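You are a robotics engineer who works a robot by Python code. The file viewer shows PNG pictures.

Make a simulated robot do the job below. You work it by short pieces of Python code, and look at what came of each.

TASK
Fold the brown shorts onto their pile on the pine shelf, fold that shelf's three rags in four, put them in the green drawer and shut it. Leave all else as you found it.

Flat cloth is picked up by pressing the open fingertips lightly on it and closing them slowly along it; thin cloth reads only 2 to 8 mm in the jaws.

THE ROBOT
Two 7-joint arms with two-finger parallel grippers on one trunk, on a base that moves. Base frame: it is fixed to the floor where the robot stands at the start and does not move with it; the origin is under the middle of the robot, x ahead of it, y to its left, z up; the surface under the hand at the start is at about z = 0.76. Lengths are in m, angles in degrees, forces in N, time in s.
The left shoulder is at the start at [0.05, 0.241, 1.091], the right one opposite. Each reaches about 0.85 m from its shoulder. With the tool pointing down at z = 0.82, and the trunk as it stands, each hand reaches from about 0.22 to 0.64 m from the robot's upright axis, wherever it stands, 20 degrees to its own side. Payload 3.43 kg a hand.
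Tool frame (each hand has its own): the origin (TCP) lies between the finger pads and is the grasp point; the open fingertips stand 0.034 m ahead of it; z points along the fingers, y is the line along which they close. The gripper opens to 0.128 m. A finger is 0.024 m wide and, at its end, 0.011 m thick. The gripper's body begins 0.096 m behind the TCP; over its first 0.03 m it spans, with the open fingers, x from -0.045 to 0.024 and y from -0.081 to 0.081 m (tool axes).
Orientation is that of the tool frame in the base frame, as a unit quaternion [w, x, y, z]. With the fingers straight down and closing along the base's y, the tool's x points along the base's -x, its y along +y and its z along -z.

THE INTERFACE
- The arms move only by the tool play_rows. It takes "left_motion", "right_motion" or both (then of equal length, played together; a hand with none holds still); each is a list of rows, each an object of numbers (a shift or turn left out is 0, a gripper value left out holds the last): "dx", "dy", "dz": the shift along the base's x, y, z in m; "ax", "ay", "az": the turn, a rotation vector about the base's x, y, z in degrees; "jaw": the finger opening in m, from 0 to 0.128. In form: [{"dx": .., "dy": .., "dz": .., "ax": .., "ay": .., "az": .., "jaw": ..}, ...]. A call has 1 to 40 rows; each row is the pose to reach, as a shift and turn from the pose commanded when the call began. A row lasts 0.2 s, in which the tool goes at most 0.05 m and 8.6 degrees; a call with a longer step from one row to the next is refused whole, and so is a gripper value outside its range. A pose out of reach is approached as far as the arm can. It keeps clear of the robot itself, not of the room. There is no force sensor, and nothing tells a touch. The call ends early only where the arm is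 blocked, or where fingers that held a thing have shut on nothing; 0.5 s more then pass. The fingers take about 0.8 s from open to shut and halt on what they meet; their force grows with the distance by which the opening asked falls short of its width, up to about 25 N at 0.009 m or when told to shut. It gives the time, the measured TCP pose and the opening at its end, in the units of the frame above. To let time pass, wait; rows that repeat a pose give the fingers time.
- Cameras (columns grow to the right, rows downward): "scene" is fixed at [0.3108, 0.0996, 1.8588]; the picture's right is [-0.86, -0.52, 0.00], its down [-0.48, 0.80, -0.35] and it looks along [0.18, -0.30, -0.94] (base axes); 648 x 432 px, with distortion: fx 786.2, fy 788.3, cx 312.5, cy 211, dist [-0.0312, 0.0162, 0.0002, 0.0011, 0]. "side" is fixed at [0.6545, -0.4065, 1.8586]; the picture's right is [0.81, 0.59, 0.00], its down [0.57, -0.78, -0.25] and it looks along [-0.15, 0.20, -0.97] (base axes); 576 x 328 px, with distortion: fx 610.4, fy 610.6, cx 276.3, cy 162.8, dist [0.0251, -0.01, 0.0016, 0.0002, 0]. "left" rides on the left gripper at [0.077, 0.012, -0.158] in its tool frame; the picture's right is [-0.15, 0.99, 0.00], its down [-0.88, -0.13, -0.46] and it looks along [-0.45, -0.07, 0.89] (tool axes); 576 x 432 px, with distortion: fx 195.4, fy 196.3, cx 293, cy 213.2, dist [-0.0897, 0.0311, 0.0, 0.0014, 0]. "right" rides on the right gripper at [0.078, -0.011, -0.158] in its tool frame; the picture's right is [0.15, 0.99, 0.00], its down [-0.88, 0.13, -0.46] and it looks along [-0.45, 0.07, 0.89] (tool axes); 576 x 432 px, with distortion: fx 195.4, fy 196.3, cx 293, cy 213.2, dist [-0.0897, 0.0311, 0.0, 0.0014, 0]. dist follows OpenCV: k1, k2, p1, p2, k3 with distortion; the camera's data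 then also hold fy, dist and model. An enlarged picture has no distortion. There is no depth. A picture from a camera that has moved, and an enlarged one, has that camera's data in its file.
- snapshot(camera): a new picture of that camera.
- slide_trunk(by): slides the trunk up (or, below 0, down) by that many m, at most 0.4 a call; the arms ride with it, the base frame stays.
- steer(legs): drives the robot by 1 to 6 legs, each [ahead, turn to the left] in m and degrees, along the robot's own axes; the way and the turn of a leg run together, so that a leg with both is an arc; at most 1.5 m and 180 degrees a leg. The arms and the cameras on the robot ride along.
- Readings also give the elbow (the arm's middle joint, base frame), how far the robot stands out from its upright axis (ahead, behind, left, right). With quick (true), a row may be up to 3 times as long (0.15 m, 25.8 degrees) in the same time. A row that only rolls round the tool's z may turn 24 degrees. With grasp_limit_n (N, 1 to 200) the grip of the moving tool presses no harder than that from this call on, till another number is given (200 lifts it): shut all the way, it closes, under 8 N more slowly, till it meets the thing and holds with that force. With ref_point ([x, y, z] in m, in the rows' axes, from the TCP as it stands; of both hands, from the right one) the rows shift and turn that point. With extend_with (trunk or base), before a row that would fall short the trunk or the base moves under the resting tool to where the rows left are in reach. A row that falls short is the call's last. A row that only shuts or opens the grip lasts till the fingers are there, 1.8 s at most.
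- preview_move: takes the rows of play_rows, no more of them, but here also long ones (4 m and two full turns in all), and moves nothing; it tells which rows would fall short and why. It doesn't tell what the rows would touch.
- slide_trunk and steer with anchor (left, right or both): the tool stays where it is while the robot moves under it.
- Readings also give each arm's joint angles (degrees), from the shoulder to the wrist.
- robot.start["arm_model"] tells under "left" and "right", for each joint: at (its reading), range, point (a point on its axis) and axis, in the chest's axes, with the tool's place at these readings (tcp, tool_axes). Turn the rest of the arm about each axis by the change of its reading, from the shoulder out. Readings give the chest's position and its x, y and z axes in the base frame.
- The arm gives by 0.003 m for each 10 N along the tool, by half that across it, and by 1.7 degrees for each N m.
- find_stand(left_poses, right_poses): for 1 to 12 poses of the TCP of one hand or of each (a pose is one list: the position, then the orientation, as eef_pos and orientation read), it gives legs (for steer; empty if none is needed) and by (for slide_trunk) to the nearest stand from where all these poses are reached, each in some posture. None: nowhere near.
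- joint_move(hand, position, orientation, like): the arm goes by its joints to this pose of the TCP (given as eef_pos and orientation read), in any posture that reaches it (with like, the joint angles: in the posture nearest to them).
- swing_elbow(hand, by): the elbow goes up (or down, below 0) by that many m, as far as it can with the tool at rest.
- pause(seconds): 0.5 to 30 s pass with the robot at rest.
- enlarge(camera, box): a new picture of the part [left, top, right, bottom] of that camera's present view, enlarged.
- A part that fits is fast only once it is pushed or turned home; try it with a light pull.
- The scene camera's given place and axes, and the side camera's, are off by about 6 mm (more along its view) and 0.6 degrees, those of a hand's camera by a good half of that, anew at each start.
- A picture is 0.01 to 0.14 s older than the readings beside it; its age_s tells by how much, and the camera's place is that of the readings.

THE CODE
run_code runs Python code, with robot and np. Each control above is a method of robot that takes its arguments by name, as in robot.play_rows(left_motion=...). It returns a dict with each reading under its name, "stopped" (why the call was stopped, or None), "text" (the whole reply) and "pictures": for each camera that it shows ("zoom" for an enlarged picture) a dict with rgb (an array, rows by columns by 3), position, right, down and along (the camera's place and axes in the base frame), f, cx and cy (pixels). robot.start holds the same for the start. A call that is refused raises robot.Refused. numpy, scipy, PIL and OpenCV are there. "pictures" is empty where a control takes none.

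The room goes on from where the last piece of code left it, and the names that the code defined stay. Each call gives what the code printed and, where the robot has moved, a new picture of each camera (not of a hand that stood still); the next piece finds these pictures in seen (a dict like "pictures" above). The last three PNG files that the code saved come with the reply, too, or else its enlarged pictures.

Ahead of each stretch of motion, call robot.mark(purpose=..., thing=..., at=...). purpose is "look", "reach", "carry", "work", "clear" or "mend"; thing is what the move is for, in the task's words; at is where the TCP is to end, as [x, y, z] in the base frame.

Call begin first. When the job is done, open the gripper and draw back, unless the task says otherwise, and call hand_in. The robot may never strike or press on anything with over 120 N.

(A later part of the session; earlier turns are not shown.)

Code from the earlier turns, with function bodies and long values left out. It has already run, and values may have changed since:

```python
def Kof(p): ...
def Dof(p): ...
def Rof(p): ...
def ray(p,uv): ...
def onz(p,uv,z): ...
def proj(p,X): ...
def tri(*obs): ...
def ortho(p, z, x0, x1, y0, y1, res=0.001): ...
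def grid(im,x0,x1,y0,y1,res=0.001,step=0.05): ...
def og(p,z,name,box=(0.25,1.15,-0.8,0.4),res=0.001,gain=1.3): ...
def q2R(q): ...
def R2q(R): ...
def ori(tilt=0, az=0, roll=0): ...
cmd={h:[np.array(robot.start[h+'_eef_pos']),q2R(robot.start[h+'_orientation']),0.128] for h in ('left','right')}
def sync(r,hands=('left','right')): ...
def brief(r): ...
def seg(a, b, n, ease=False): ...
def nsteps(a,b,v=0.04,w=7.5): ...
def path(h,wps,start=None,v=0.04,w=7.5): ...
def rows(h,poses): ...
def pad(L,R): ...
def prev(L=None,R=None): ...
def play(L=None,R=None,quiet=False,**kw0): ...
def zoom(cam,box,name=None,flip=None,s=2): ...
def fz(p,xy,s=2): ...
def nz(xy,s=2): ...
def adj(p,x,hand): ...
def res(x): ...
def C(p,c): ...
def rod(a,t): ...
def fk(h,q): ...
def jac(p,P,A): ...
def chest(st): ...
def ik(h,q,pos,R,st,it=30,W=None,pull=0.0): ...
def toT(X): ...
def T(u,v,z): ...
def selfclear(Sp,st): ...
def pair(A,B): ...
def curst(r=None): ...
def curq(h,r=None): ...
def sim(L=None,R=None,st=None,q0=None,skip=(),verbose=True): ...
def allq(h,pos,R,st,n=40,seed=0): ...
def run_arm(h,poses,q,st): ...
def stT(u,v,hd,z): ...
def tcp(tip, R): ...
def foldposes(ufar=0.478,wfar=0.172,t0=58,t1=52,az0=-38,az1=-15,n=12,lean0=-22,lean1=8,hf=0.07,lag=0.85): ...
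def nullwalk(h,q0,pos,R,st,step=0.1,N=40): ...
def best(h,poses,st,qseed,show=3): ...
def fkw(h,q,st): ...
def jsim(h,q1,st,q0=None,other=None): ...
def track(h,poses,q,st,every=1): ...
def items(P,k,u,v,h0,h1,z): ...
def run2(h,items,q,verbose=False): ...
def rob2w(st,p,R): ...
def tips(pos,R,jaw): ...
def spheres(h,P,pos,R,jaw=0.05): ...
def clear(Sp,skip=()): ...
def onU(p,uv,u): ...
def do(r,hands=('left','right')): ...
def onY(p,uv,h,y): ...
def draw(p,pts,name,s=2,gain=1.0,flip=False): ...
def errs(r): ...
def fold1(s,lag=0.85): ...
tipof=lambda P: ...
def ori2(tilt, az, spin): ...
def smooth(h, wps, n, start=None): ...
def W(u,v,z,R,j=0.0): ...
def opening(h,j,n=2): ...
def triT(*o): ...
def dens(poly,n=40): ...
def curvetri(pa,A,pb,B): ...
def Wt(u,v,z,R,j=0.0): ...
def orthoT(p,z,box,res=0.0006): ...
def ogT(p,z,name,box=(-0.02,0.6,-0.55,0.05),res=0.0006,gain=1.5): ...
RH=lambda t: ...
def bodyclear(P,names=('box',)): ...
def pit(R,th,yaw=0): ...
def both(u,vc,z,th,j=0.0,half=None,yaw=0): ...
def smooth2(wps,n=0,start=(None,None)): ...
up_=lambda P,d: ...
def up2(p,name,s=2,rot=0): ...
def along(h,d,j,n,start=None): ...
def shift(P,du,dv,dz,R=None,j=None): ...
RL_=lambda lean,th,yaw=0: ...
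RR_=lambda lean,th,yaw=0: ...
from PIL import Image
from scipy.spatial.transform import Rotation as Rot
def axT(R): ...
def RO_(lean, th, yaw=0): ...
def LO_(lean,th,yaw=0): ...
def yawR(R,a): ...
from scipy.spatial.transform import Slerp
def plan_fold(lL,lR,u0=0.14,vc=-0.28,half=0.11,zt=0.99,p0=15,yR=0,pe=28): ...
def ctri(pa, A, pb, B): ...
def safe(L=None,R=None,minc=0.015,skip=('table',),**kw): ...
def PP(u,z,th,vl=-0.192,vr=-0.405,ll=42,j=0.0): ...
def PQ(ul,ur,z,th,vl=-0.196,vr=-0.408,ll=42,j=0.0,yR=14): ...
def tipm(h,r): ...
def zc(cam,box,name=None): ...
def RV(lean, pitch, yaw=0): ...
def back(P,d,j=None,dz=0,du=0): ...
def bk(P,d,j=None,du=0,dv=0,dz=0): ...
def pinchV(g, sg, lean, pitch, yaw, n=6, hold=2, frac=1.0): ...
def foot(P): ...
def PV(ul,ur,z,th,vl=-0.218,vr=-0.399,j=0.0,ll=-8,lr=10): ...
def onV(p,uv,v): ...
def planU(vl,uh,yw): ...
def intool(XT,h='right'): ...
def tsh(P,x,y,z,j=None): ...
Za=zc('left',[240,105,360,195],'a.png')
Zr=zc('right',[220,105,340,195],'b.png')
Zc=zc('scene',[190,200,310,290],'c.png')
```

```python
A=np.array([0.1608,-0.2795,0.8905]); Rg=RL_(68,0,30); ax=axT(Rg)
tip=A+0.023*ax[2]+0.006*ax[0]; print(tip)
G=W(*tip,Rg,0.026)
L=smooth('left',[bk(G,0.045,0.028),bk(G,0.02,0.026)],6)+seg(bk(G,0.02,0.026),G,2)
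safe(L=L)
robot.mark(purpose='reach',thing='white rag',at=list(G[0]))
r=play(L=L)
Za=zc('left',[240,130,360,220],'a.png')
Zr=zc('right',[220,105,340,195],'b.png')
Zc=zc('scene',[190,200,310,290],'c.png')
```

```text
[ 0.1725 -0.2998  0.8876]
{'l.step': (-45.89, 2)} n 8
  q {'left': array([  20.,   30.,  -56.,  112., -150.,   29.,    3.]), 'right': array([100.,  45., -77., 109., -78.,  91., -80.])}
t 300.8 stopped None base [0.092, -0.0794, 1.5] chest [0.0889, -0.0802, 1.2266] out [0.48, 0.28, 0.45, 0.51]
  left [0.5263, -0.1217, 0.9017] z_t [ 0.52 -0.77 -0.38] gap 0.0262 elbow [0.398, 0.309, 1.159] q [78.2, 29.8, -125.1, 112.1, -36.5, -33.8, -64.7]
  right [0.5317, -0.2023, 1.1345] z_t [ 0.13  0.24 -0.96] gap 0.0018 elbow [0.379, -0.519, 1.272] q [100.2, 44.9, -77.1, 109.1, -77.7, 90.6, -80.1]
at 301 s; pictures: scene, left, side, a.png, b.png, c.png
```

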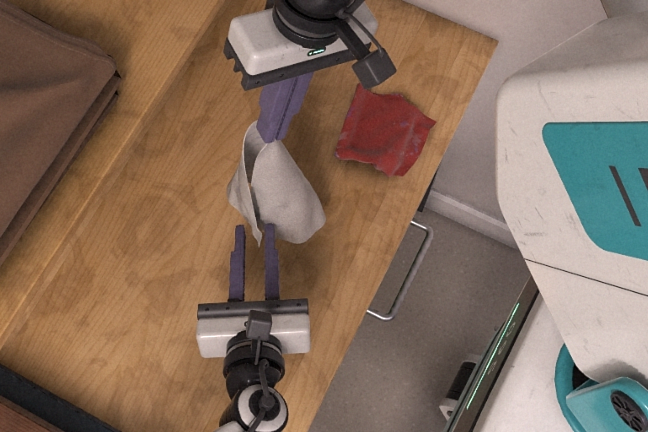

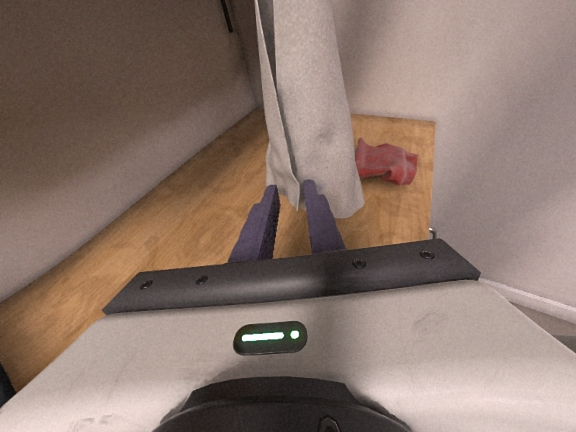

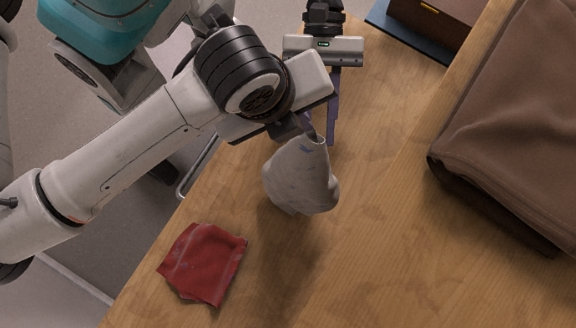

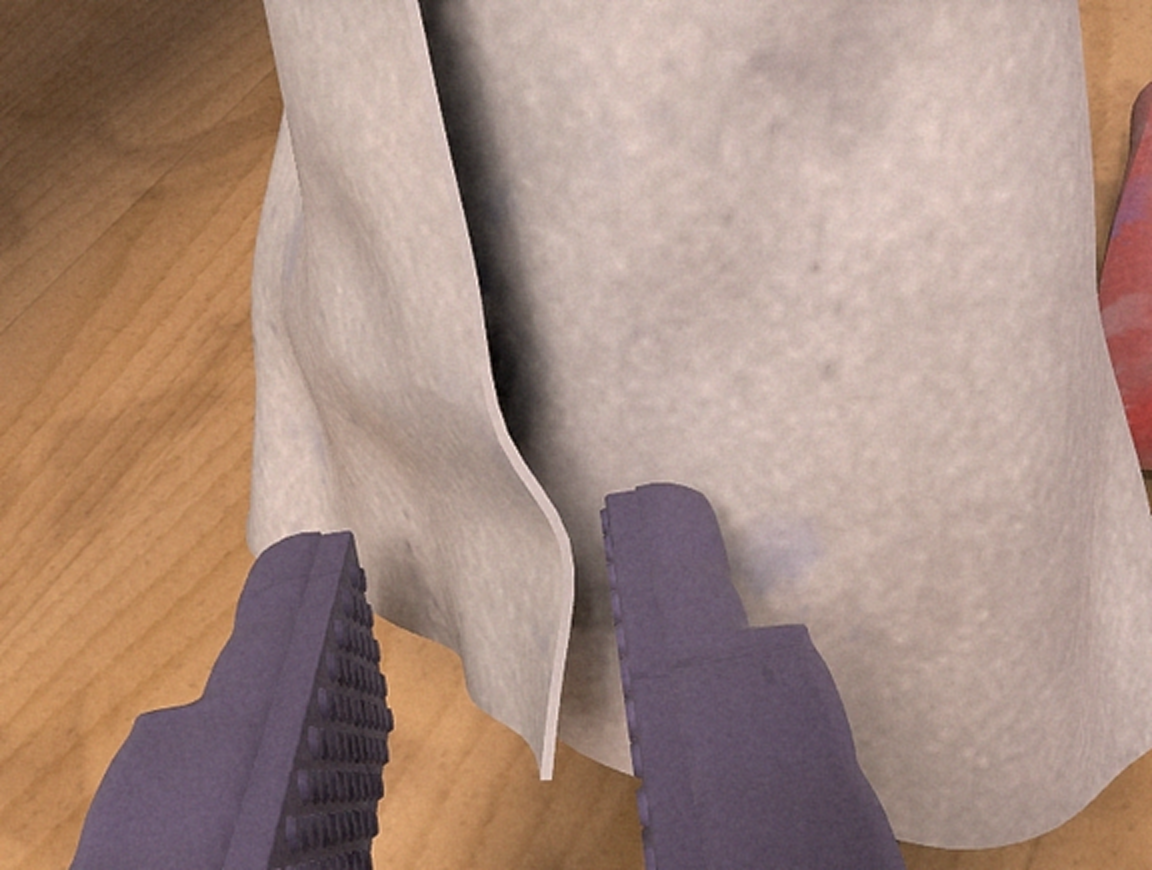

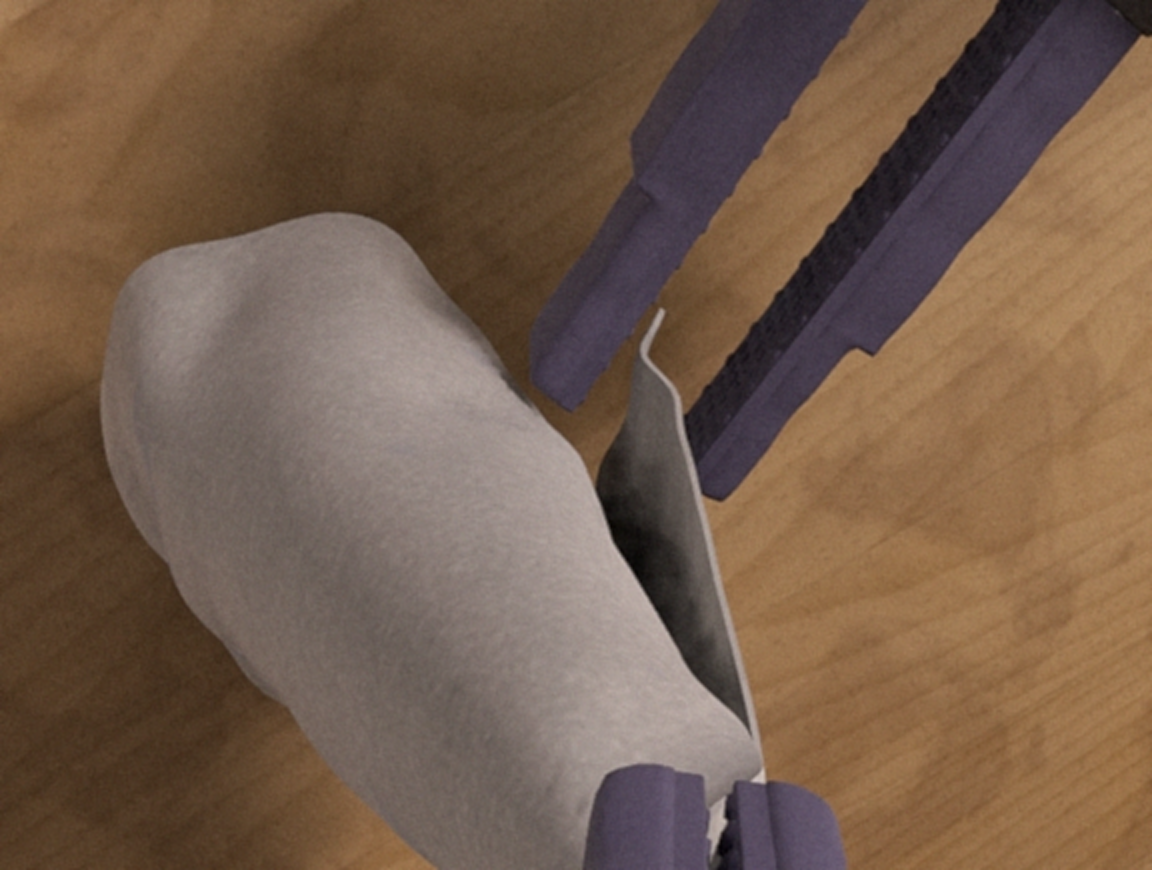

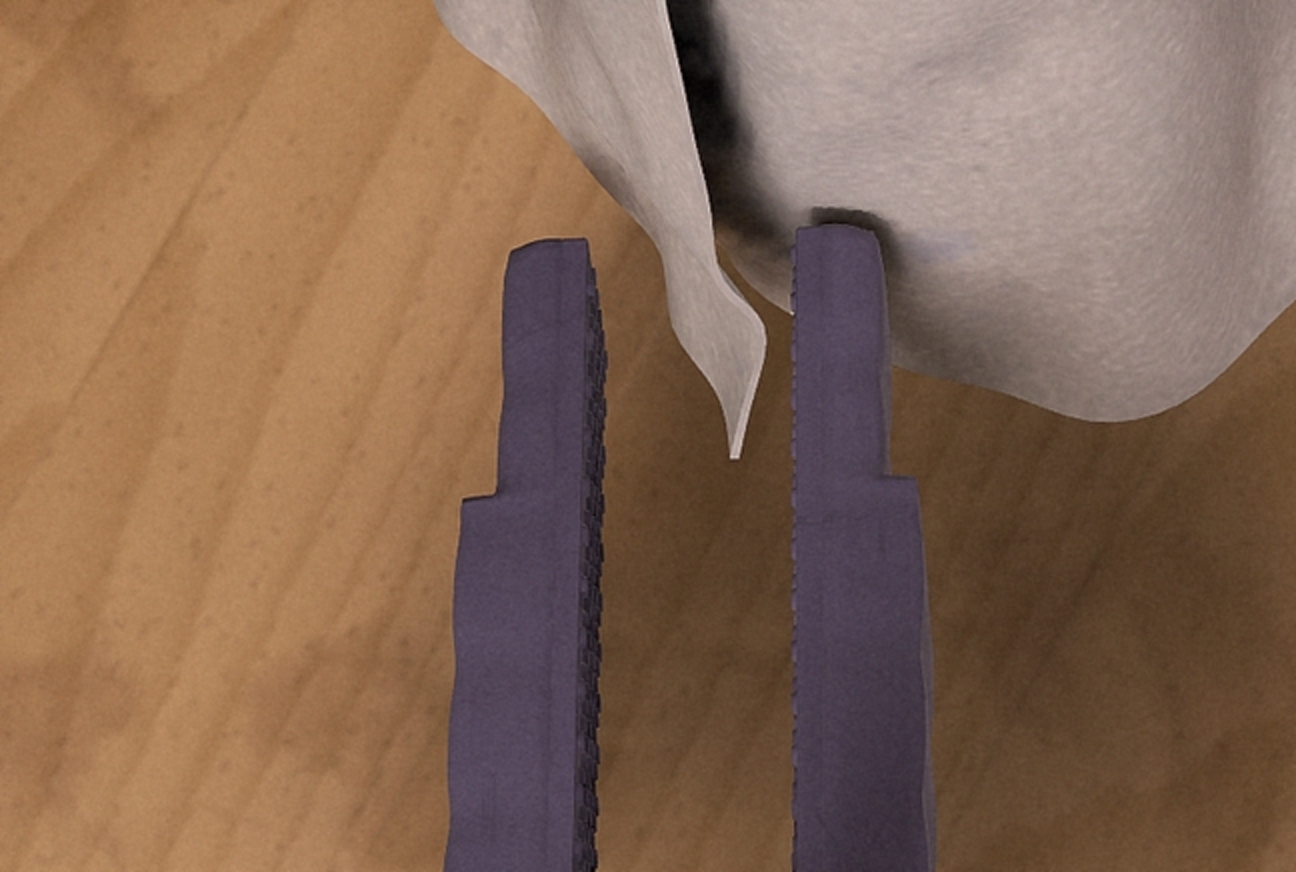

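```python
X,e=triT((Za,nz((546,779))),(Zc,nz((735,458))),(Zr,nz((661,311)))); print(X,e,intool(X,'left'))
robot.mark(purpose='reach',thing='white rag',at=list(cmd['left'][0]))
r=play(L=seg(cmd['left'],tsh(cmd['left'],0,0,0,0.0),3)+[tsh(cmd['left'],0,0,0,0.0)])
print(r['left_finger_gap'])
print(axT(cmd['right'][1])); print(axT(RO_(10,12,18))); print(axT(RO_(0,16,12))); print(axT(RO_(0,16,-35)))
Zs=zc('scene',[190,100,370,260],'c.png')
```

```text
[ 0.1541 -0.2796  0.8921] [0.0024 0.0002 0.0025] [-0.0058  0.0058 -0.0265]
t 307.0 stopped None base [0.092, -0.0794, 1.5] chest [0.0889, -0.0802, 1.2266] out [0.48, 0.28, 0.45, 0.51]
  left [0.5263, -0.1218, 0.9016] z_t [ 0.52 -0.77 -0.38] gap 0.0021 elbow [0.398, 0.309, 1.158] q [78.2, 29.8, -125.1, 112.1, -36.5, -33.8, -64.7]
  right [0.5318, -0.2024, 1.1345] z_t [ 0.13  0.24 -0.96] gap 0.0018 elbow [0.379, -0.519, 1.272] q [100.2, 44.9, -77.1, 109.1, -77.7, 90.6, -80.1]
0.0021
[[-0.81  0.58  0.02]
 [ 0.57  0.78  0.27]
 [ 0.14  0.23 -0.96]]
[[ 0.34 -0.93 -0.17]
 [-0.93 -0.3  -0.21]
 [ 0.14  0.23 -0.96]]
[[ 0.21 -0.98 -0.  ]
 [-0.94 -0.2  -0.28]
 [ 0.27  0.06 -0.96]]
[[-0.57 -0.82  0.  ]
 [-0.79  0.55 -0.28]
 [ 0.23 -0.16 -0.96]]
at 307 s; pictures: scene, left, side, c.png
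```

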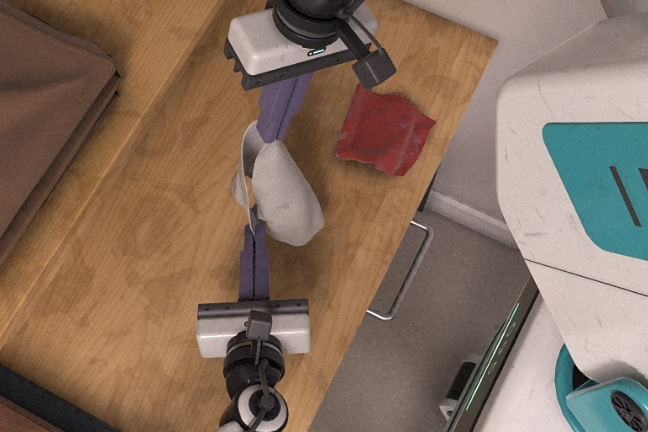

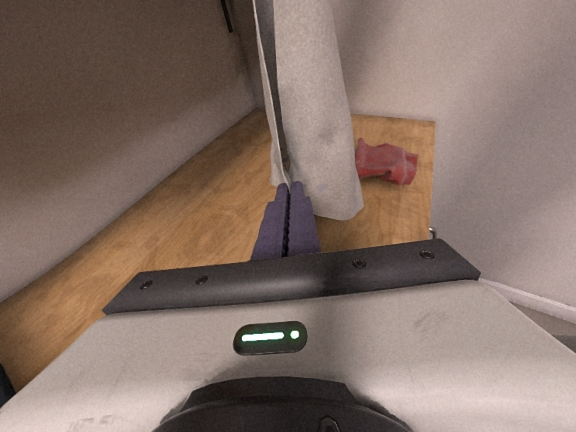

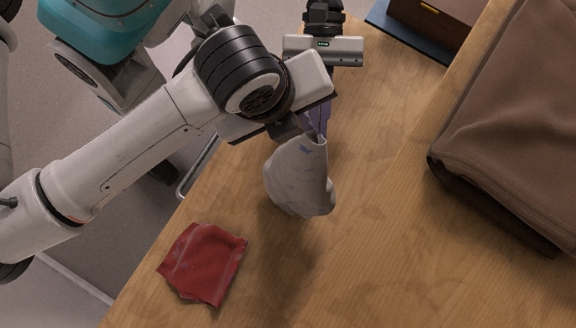

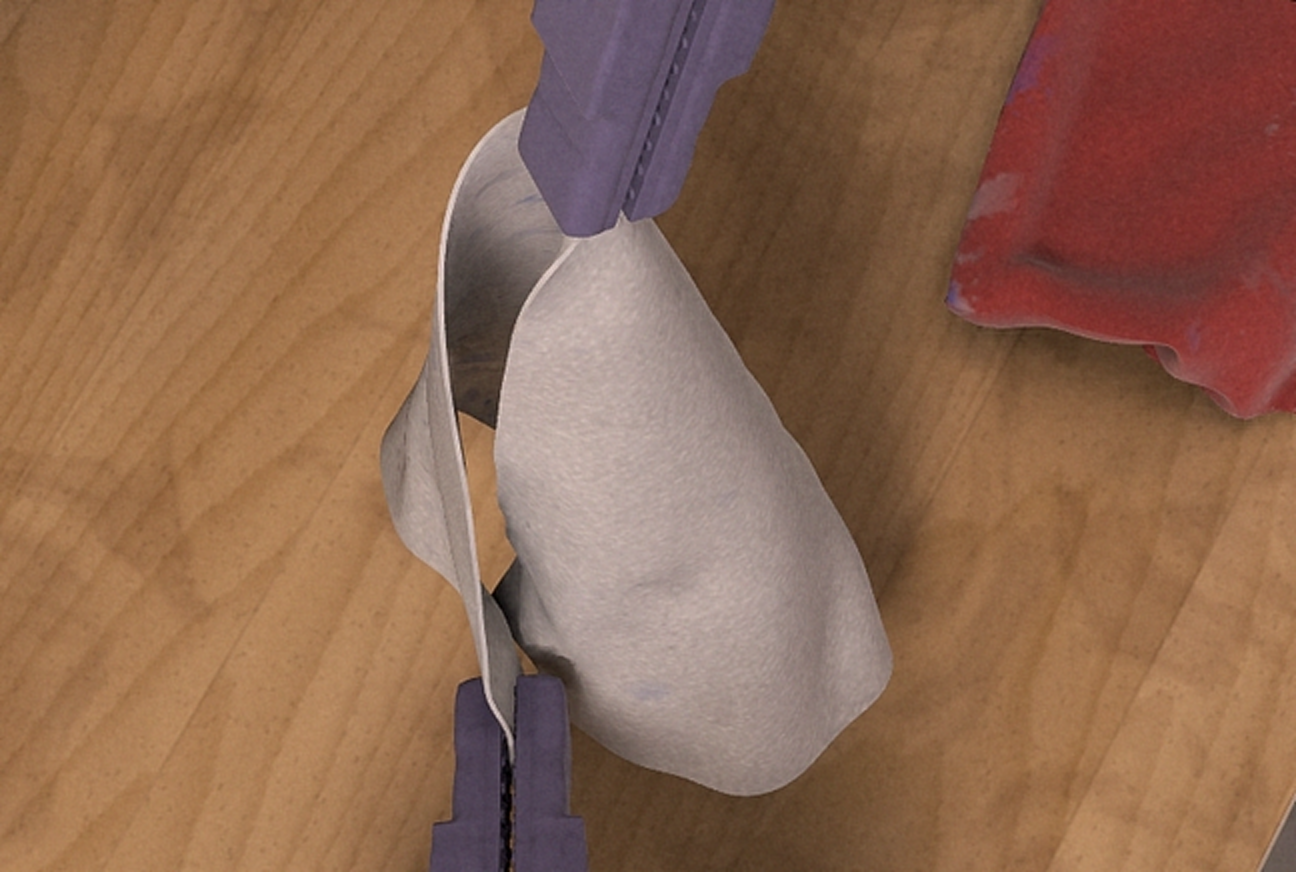

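```python
def ROz(lean,th,spin): # right hand, camera outer, pitched about V, spun about its own fingers (CCW from above >0)
    return RO_(lean,th,0)*Rot.from_euler('z',-spin,degrees=True)
print(axT(ROz(0,12,-35)))
def spreadplan(spin_end=-35,n=0):
    wps=[]
    R0=cmd['right'][1]; R1=ROz(0,12,spin_end)
    print('turn',np.degrees((R1*R0.inv()).as_rotvec()).round(0))
    slR=Slerp([0,1],Rot.concatenate([R0,R1])); slL=Slerp([0,1],Rot.concatenate([cmd['left'][1],RL_(8,12,0)]))
    for s in (0.25,0.5,0.75,1.0):
        tr=np.array([0.16-0.015*s,-0.345,1.10-0.045*s])
        a=np.radians(12+(85-12)*s); rad=0.2165-0.008*np.sin(np.pi*s)
        tl=tr+np.array([0.0125*(1-s),rad*np.sin(a),-rad*np.cos(a)])
        wps.append((W(*tl,slL(s),0),W(*tr,slR(min(1,s*1.15)),0)))
    return smooth2(wps,n)
L,R=spreadplan(-35)
sim(L=L,R=R); prev(L=L,R=R)
```

```text
[[-0.56 -0.82 -0.12]
 [-0.8   0.57 -0.17]
 [ 0.21  0.   -0.98]]
turn [-25. -15.  88.]
{'l.step': (-28.098, 5), 'l.err': (-0.118, 10), 'l.lim': (1.146, 10)} n 11
  q {'left': array([ 150.,   -1., -146.,  136.,   94.,  -15., -155.]), 'right': array([  98.,   38.,  -81.,  117.,  -90.,   97., -159.])}
left hand would fall short: row 9, 10, 11 (row 9: joint 7 at its end (1 is at the shoulder); short by 0.021 m and 6.0 degrees; another posture of the arm reaches the last pose; with extend_with the robot looks for a place from which the rows are in reach)
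at 307 s; pictures: scene, side
```

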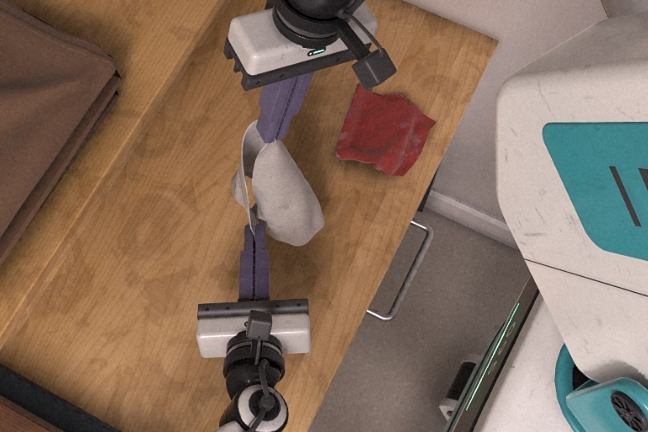

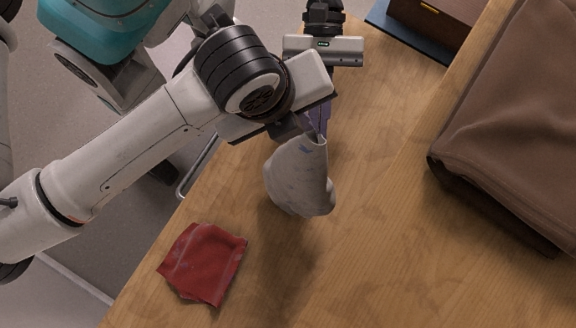

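```python
def spreadplan(oris,ss,spin_end=-30,n=0):
    wps=[]
    R0=cmd['right'][1]; R1=ROz(0,12,spin_end)
    slR=Slerp([0,1],Rot.concatenate([R0,R1]))
    for k,(s,Rl) in enumerate(zip(ss,oris)):
        tr=np.array([0.16-0.015*s,-0.345,1.10-0.045*s])
        a=np.radians(12+(85-12)*s); rad=0.2165-0.008*np.sin(np.pi*s)
        tl=tr+np.array([0.0125*(1-s),rad*np.sin(a),-rad*np.cos(a)])
        wps.append((W(*tl,Rl,0),W(*tr,slR((k+1)/len(ss)),0)))
    return smooth2(wps,n)
for oris,ss in [([RL_(63,0,0),RL_(52,0,-14),RL_(28,4,-8),RL_(8,12,0)],[0.08,0.3,0.68,1]),
                ([RL_(60,0,-8),RL_(48,0,-20),RL_(28,4,-10),RL_(8,12,0)],[0.04,0.25,0.65,1])]:
    L,R=spreadplan(oris,ss)
    sim(L=L,R=R); prev(L=L,R=R)
```

```text
{'l.shelf': (0.017, 7), 'l.pile': (0.042, 7), 'r.lim': (7.84, 15)} n 16
  q {'left': array([111.,  38., -99., 120., -85.,  76.,  -6.]), 'right': array([  98.,   38.,  -81.,  117.,  -90.,   97., -164.])}
every row is in reach
{'l.shelf': (-0.001, 8), 'l.pile': (0.024, 8), 'r.lim': (7.84, 16)} n 17
  q {'left': array([ 115.,   37., -103.,  120.,  -83.,   73.,   -6.]), 'right': array([  98.,   38.,  -81.,  117.,  -90.,   97., -164.])}
every row is in reach
at 307 s; pictures: scene, side
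```

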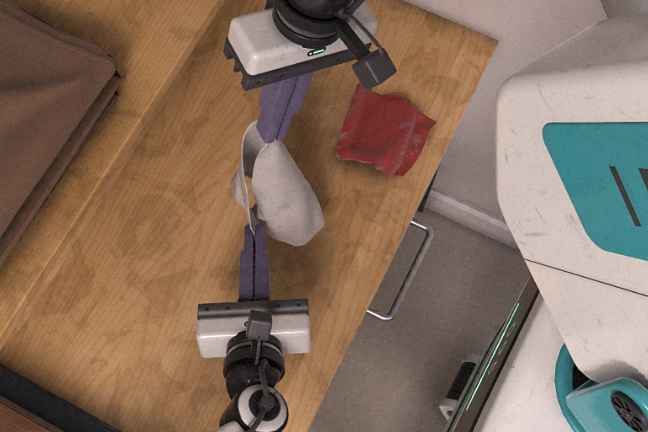

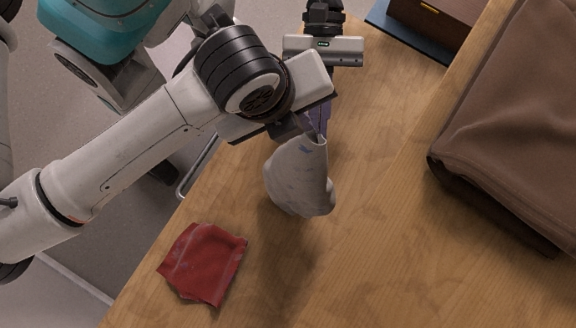

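```python
def spreadplan(oris,ss,spin_end=-30,n=0):
    wps=[]
    R0=cmd['right'][1]; R1=ROz(0,12,spin_end)
    slR=Slerp([0,1],Rot.concatenate([R0,R1]))
    for k,(s,Rl,du) in enumerate(zip(ss,oris,[0.0,-0.012,-0.008,0])):
        tr=np.array([[0.15,0.14,0.135,0.135][k],-0.345,1.10-0.045*s])
        a=np.radians(12+(85-12)*s); rad=0.2165-0.006*np.sin(np.pi*s)
        tl=tr+np.array([du,rad*np.sin(a),-rad*np.cos(a)])
        wps.append((W(*tl,Rl,0),W(*tr,slR((k+1)/len(ss)),0)))
    return smooth2(wps,n)
L,R=spreadplan([RL_(63,0,0),RL_(52,2,-12),RL_(28,6,-6),RL_(8,12,0)],[0.08,0.3,0.68,1])
print(np.round([np.linalg.norm(tipof(a)-tipof(b)) for a,b in zip(L,R)],3))
safe(L=L,R=R,minc=0.025); p=prev(L=L,R=R)
assert 'every row is in reach' in p['text']
robot.mark(purpose='work',thing='white rag',at=list(L[-1][0]))
r=play(L=L,R=R)
```

```text
[0.217 0.217 0.216 0.215 0.213 0.213 0.212 0.212 0.212 0.211 0.211 0.211
 0.211 0.212 0.214 0.217]
{'r.lim': (9.45, 15)} n 16
  q {'left': array([ 114.,   38., -101.,  122.,  -84.,   74.,   -4.]), 'right': array([  98.,   39.,  -80.,  119.,  -89.,   97., -163.])}
every row is in reach
t 310.7 stopped None base [0.092, -0.0794, 1.5] chest [0.0889, -0.0802, 1.2259] out [0.46, 0.28, 0.48, 0.48]
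  left [0.4862, 0.0238, 1.071] z_t [ 0.21 -0.12 -0.97] gap 0.0021 elbow [0.359, 0.34, 1.343] q [118.0, 37.1, -105.4, 122.0, -81.4, 71.5, -4.8]
  right [0.5038, -0.1963, 1.0903] z_t [ 0.2   0.02 -0.98] gap 0.0018 elbow [0.402, -0.49, 1.263] q [97.7, 38.4, -79.6, 118.5, -89.0, 97.7, -162.9]
at 311 s; pictures: scene, right, left, side
```

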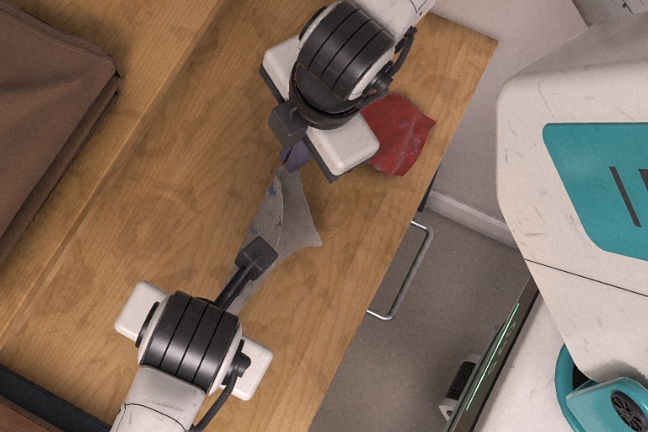

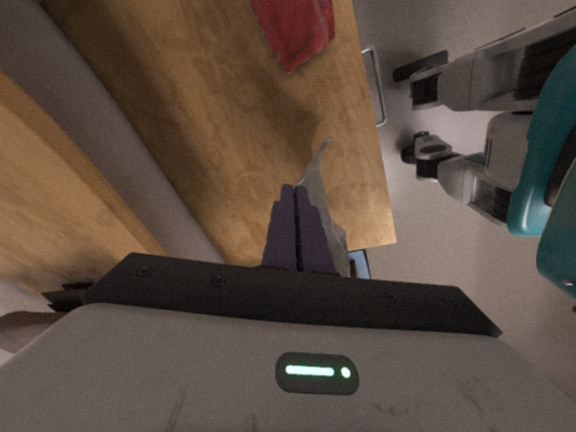

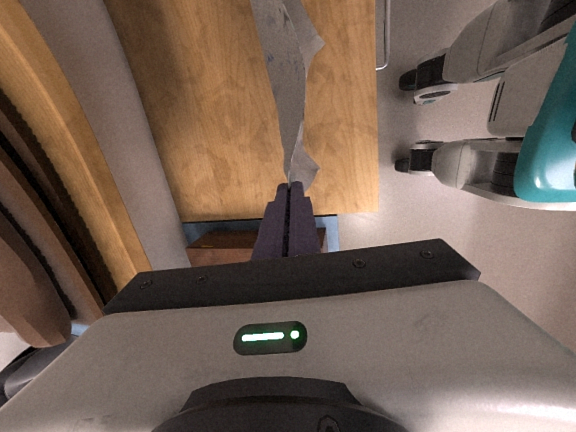

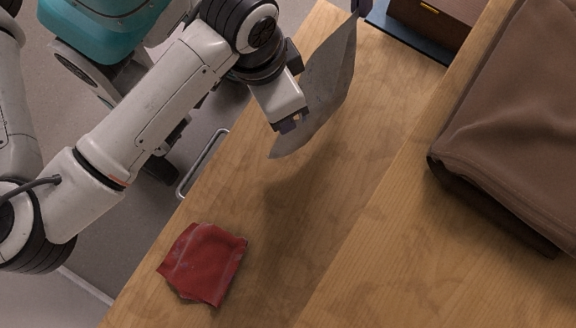

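```python
Za=zc('left',[200,0,400,210],'a.png')
Zs=zc('side',[240,0,420,170],'b.png')
Zc=zc('scene',[190,140,370,320],'c.png')
Zr=zc('right',[250,120,400,290],'d.png')
```

```text
at 313 s; pictures: b.png, c.png, d.png
```

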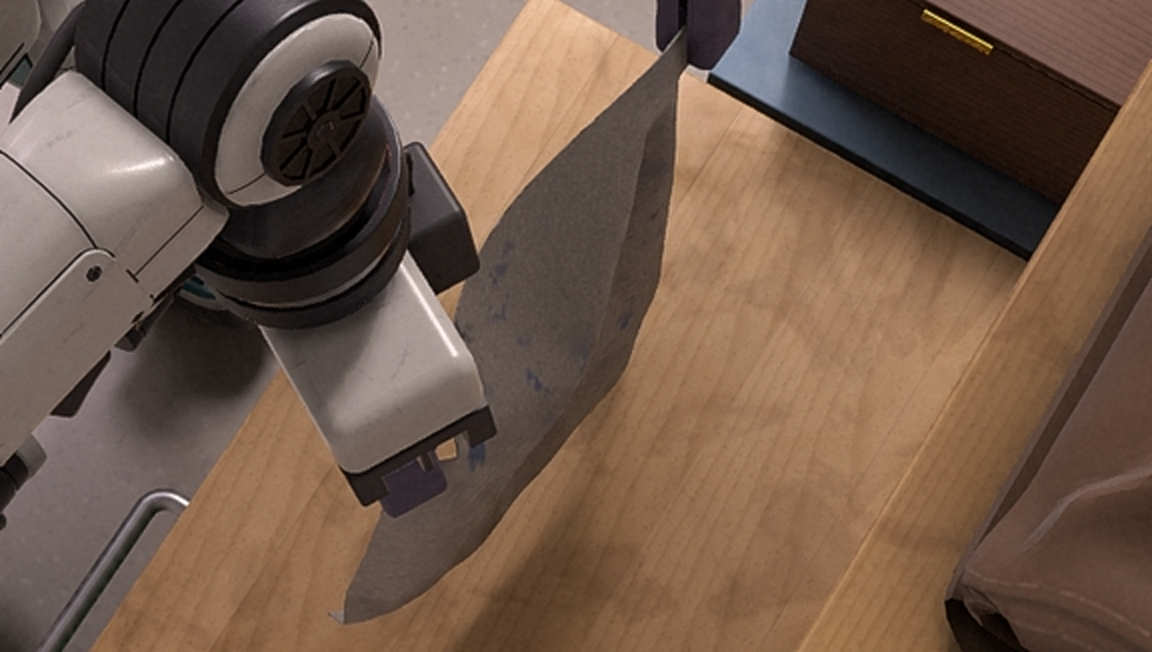

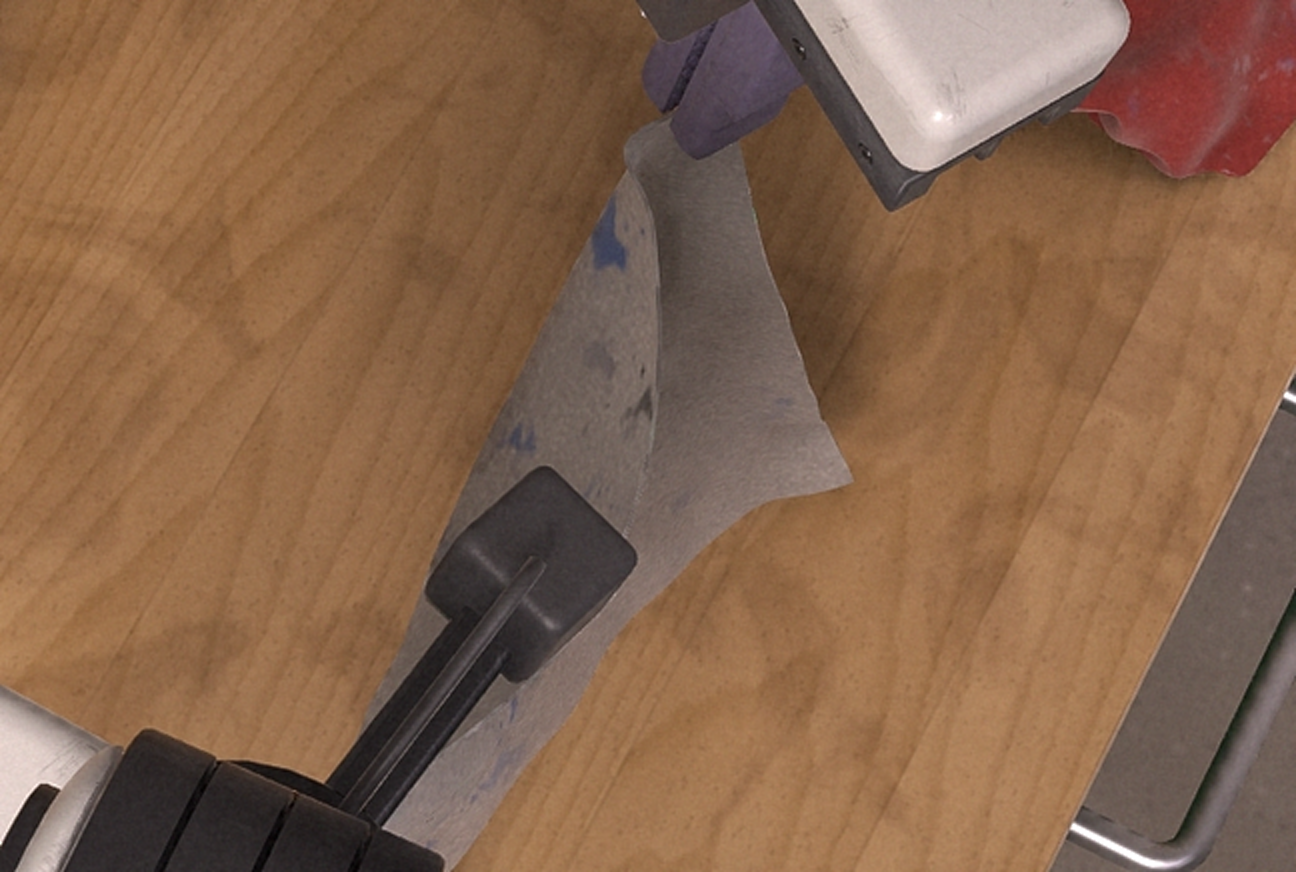

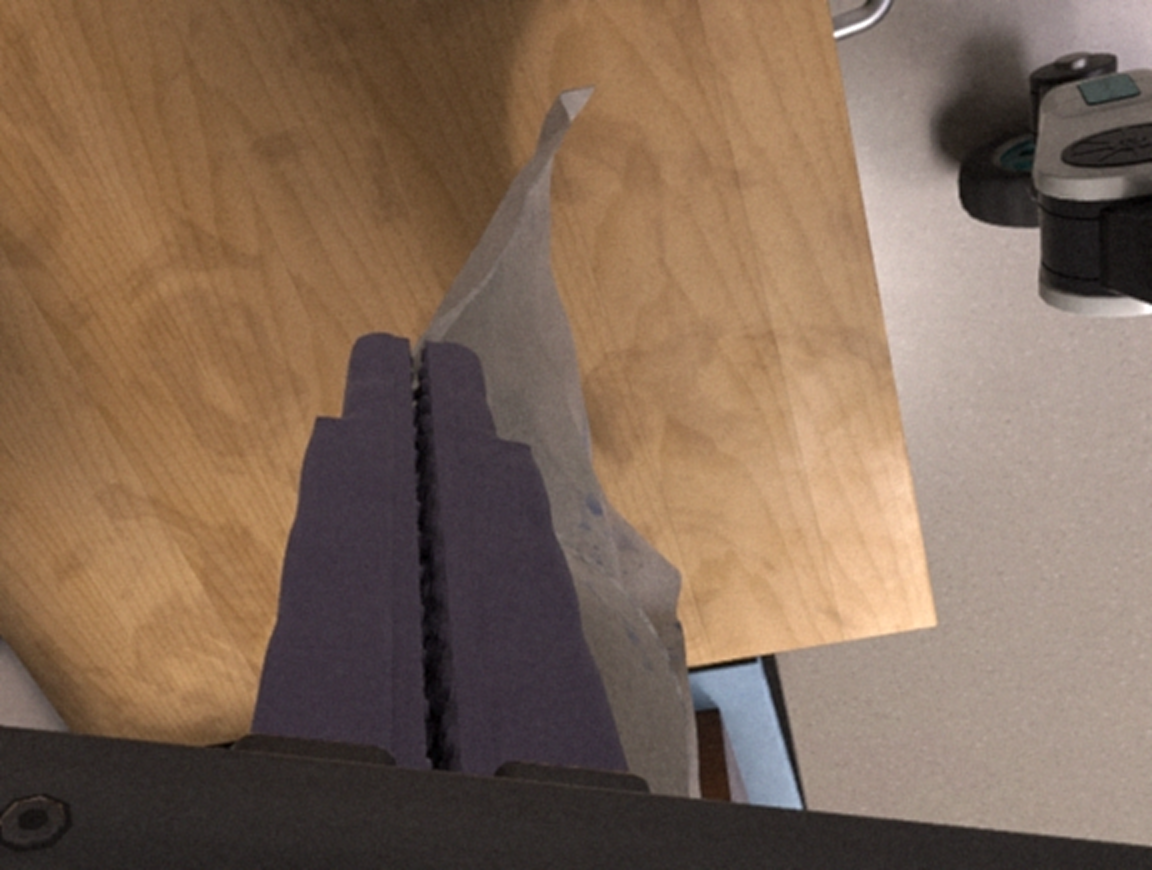

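View a.png

```text
The path a.png is not an absolute path, it should start with `/`. Maybe you meant /a.png?
```

```python
import os; print(os.getcwd())
Za=zc('left',[230,0,370,200],'a.png'); print(Za['rgb'].shape)
print(triT((Zc,nz((853,482))),(Zr,nz((594,87)))), triT((Zc,nz((853,482))),(Zs,nz((328,615)))))
```

```text
/workdir/runs/start0
(435, 576, 3)
(array([ 0.0985, -0.3517,  0.8047]), array([0.0001, 0.0001])) (array([ 0.0971, -0.3502,  0.8106]), array([0.0006, 0.0006]))
at 313 s; pictures: a.png
```

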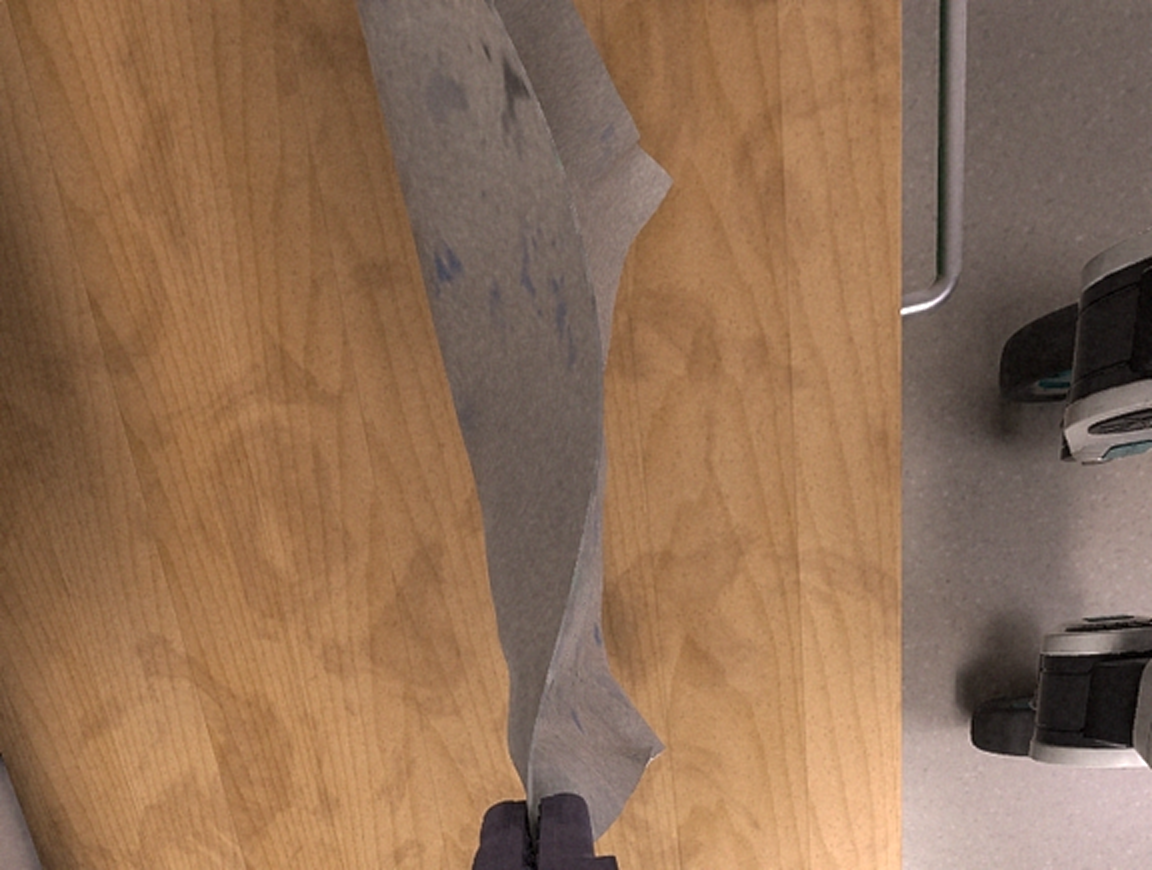

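```python
print(triT((Za,nz((673,180))),(Zr,nz((594,87))),(Zc,nz((853,482)))))
print('left bottom', triT((Za,nz((665,748))),(Zr,nz((678,575)))), triT((Za,nz((665,748))),(Zr,nz((680,600)))))
print('top edge'); ctri(Za,[(500,5),(550,120),(580,220),(602,350),(590,510),(560,640),(535,740)],Zs,[(685,30),(640,80),(590,125),(520,195),(480,255),(455,315)])
ctri(Za,[(500,5),(550,120),(580,220)],Zc,[(628,170),(655,220),(661,320),(655,430),(635,530)])
print('bottom edge'); ctri(Za,[(635,235),(615,300),(606,370),(603,450),(603,550),(606,660),(630,705)],Zc,[(853,482),(760,505),(690,565),(620,635),(580,700),(520,775),(455,865)])
```

```text
(array([ 0.0983, -0.3524,  0.8119]), array([0.0025, 0.0005, 0.0028]))
left bottom (array([ 0.1223, -0.1249,  0.8381]), array([0.0005, 0.0005])) (array([ 0.1207, -0.1283,  0.8624]), array([0.0014, 0.0014]))
top edge
(500, 5) [ 0.115 -0.282  1.061] 0.0004
(550, 120) [ 0.112 -0.275  1.041] 0.0001
(580, 220) [ 0.109 -0.26   1.037] 0.0
(602, 350) [ 0.107 -0.236  1.038] 0.0
(590, 510) [ 0.112 -0.206  1.046] 0.0
(560, 640) [ 0.12  -0.18   1.056] 0.0
(535, 740) [ 0.126 -0.161  1.064] 0.0001
(500, 5) [ 0.115 -0.281  1.062] 0.0
(550, 120) [ 0.11 -0.27  1.05] 0.0
(580, 220) [ 0.109 -0.26   1.035] 0.0
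bottom edge
(635, 235) [ 0.11  -0.316  0.871] 0.002
(615, 300) [ 0.174 -0.456  0.396] 0.0
(606, 370) [ 0.149 -0.323  0.702] 0.0001
(603, 450) [ 0.154 -0.281  0.716] 0.0001
(603, 550) [ 0.154 -0.225  0.757] 0.0
(606, 660) [ 0.119 -0.174  0.981] 0.0036
(630, 705) [ 0.106 -0.164  1.043] 0.002
at 313 s; pictures: none, as the robot has not moved
```

```python
VL,VR=-0.121,-0.345
def pairp(u,zt,th,spin,vl=VL,vr=VR):
    return (W(u,vl,zt-0.024,RL_(5,th,0),0),W(u,vr,zt-0.004,ROz(0,th,spin),0))
wps=[pairp(0.128,1.018,12,-30),pairp(0.158,0.975,13,-31),pairp(0.212,0.916,15,-33),pairp(0.252,0.868,17,-34)]
L,R=smooth2(wps,11)
safe(L=L,R=R,minc=0.015); p=prev(L=L,R=R)
assert 'every row is in reach' in p['text']
robot.mark(purpose='work',thing='white rag',at=list(L[-1][0]))
r=play(L=L,R=R)
```

```text
{'l.shelf': (0.038, 7), 'r.lim': (2.541, 10), 'r.shelf': (0.034, 8)} n 11
  q {'left': array([  95.,   27., -120.,   98., -107.,   53.,   -8.]), 'right': array([  78.,   32.,  -94.,   97., -117.,   74., -169.])}
every row is in reach
t 316.2 stopped None base [0.092, -0.0794, 1.5] chest [0.0888, -0.0802, 1.2262] out [0.56, 0.28, 0.44, 0.45]
  left [0.5998, 0.0383, 0.8774] z_t [ 0.3  -0.06 -0.95] gap 0.0021 elbow [0.414, 0.293, 1.239] q [94.6, 26.7, -119.0, 98.0, -107.6, 54.5, -8.3]
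  right [0.6177, -0.1876, 0.898] z_t [ 0.29  0.02 -0.96] gap 0.0018 elbow [0.418, -0.459, 1.172] q [78.8, 31.7, -93.9, 96.7, -116.5, 74.2, -169.4]
at 316 s; pictures: scene, right, left, side
```

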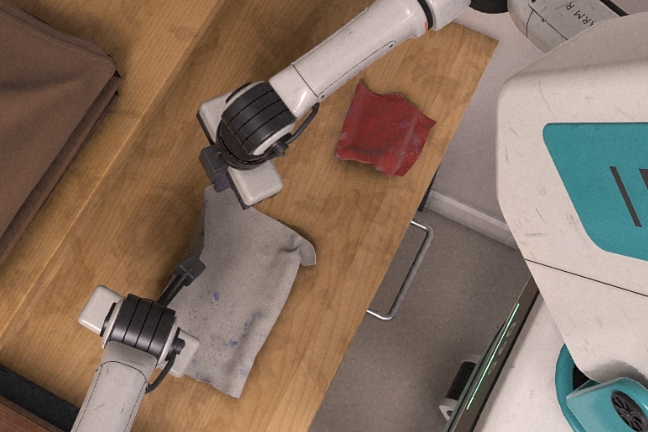

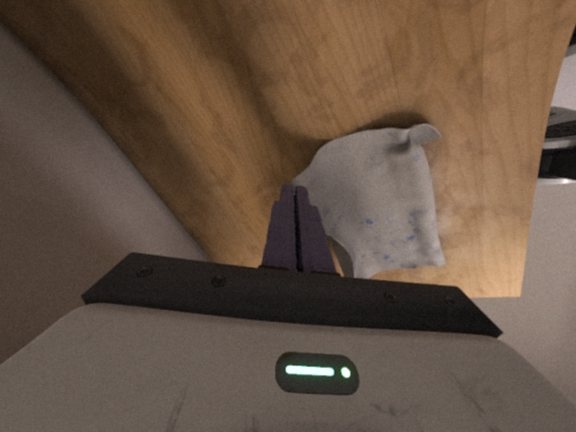

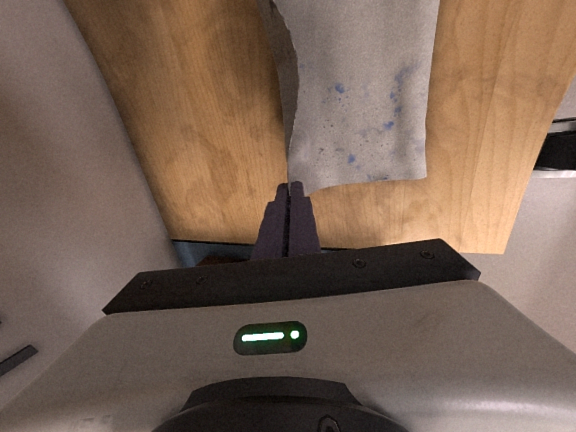

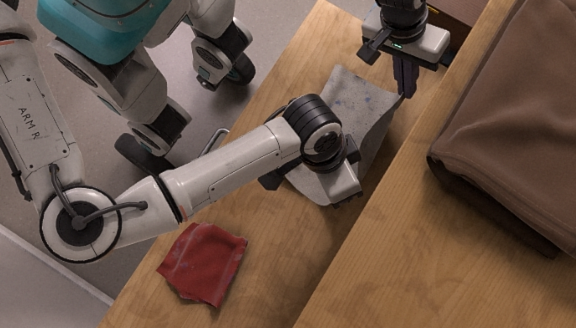

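```python
Zc=zc('scene',[160,180,400,410],'a.png')
Zc2=zc('scene',[255,215,345,290],'b.png')
Zr=zc('right',[360,100,460,180],'c.png')
```

```text
at 316 s; pictures: a.png, b.png, c.png
```

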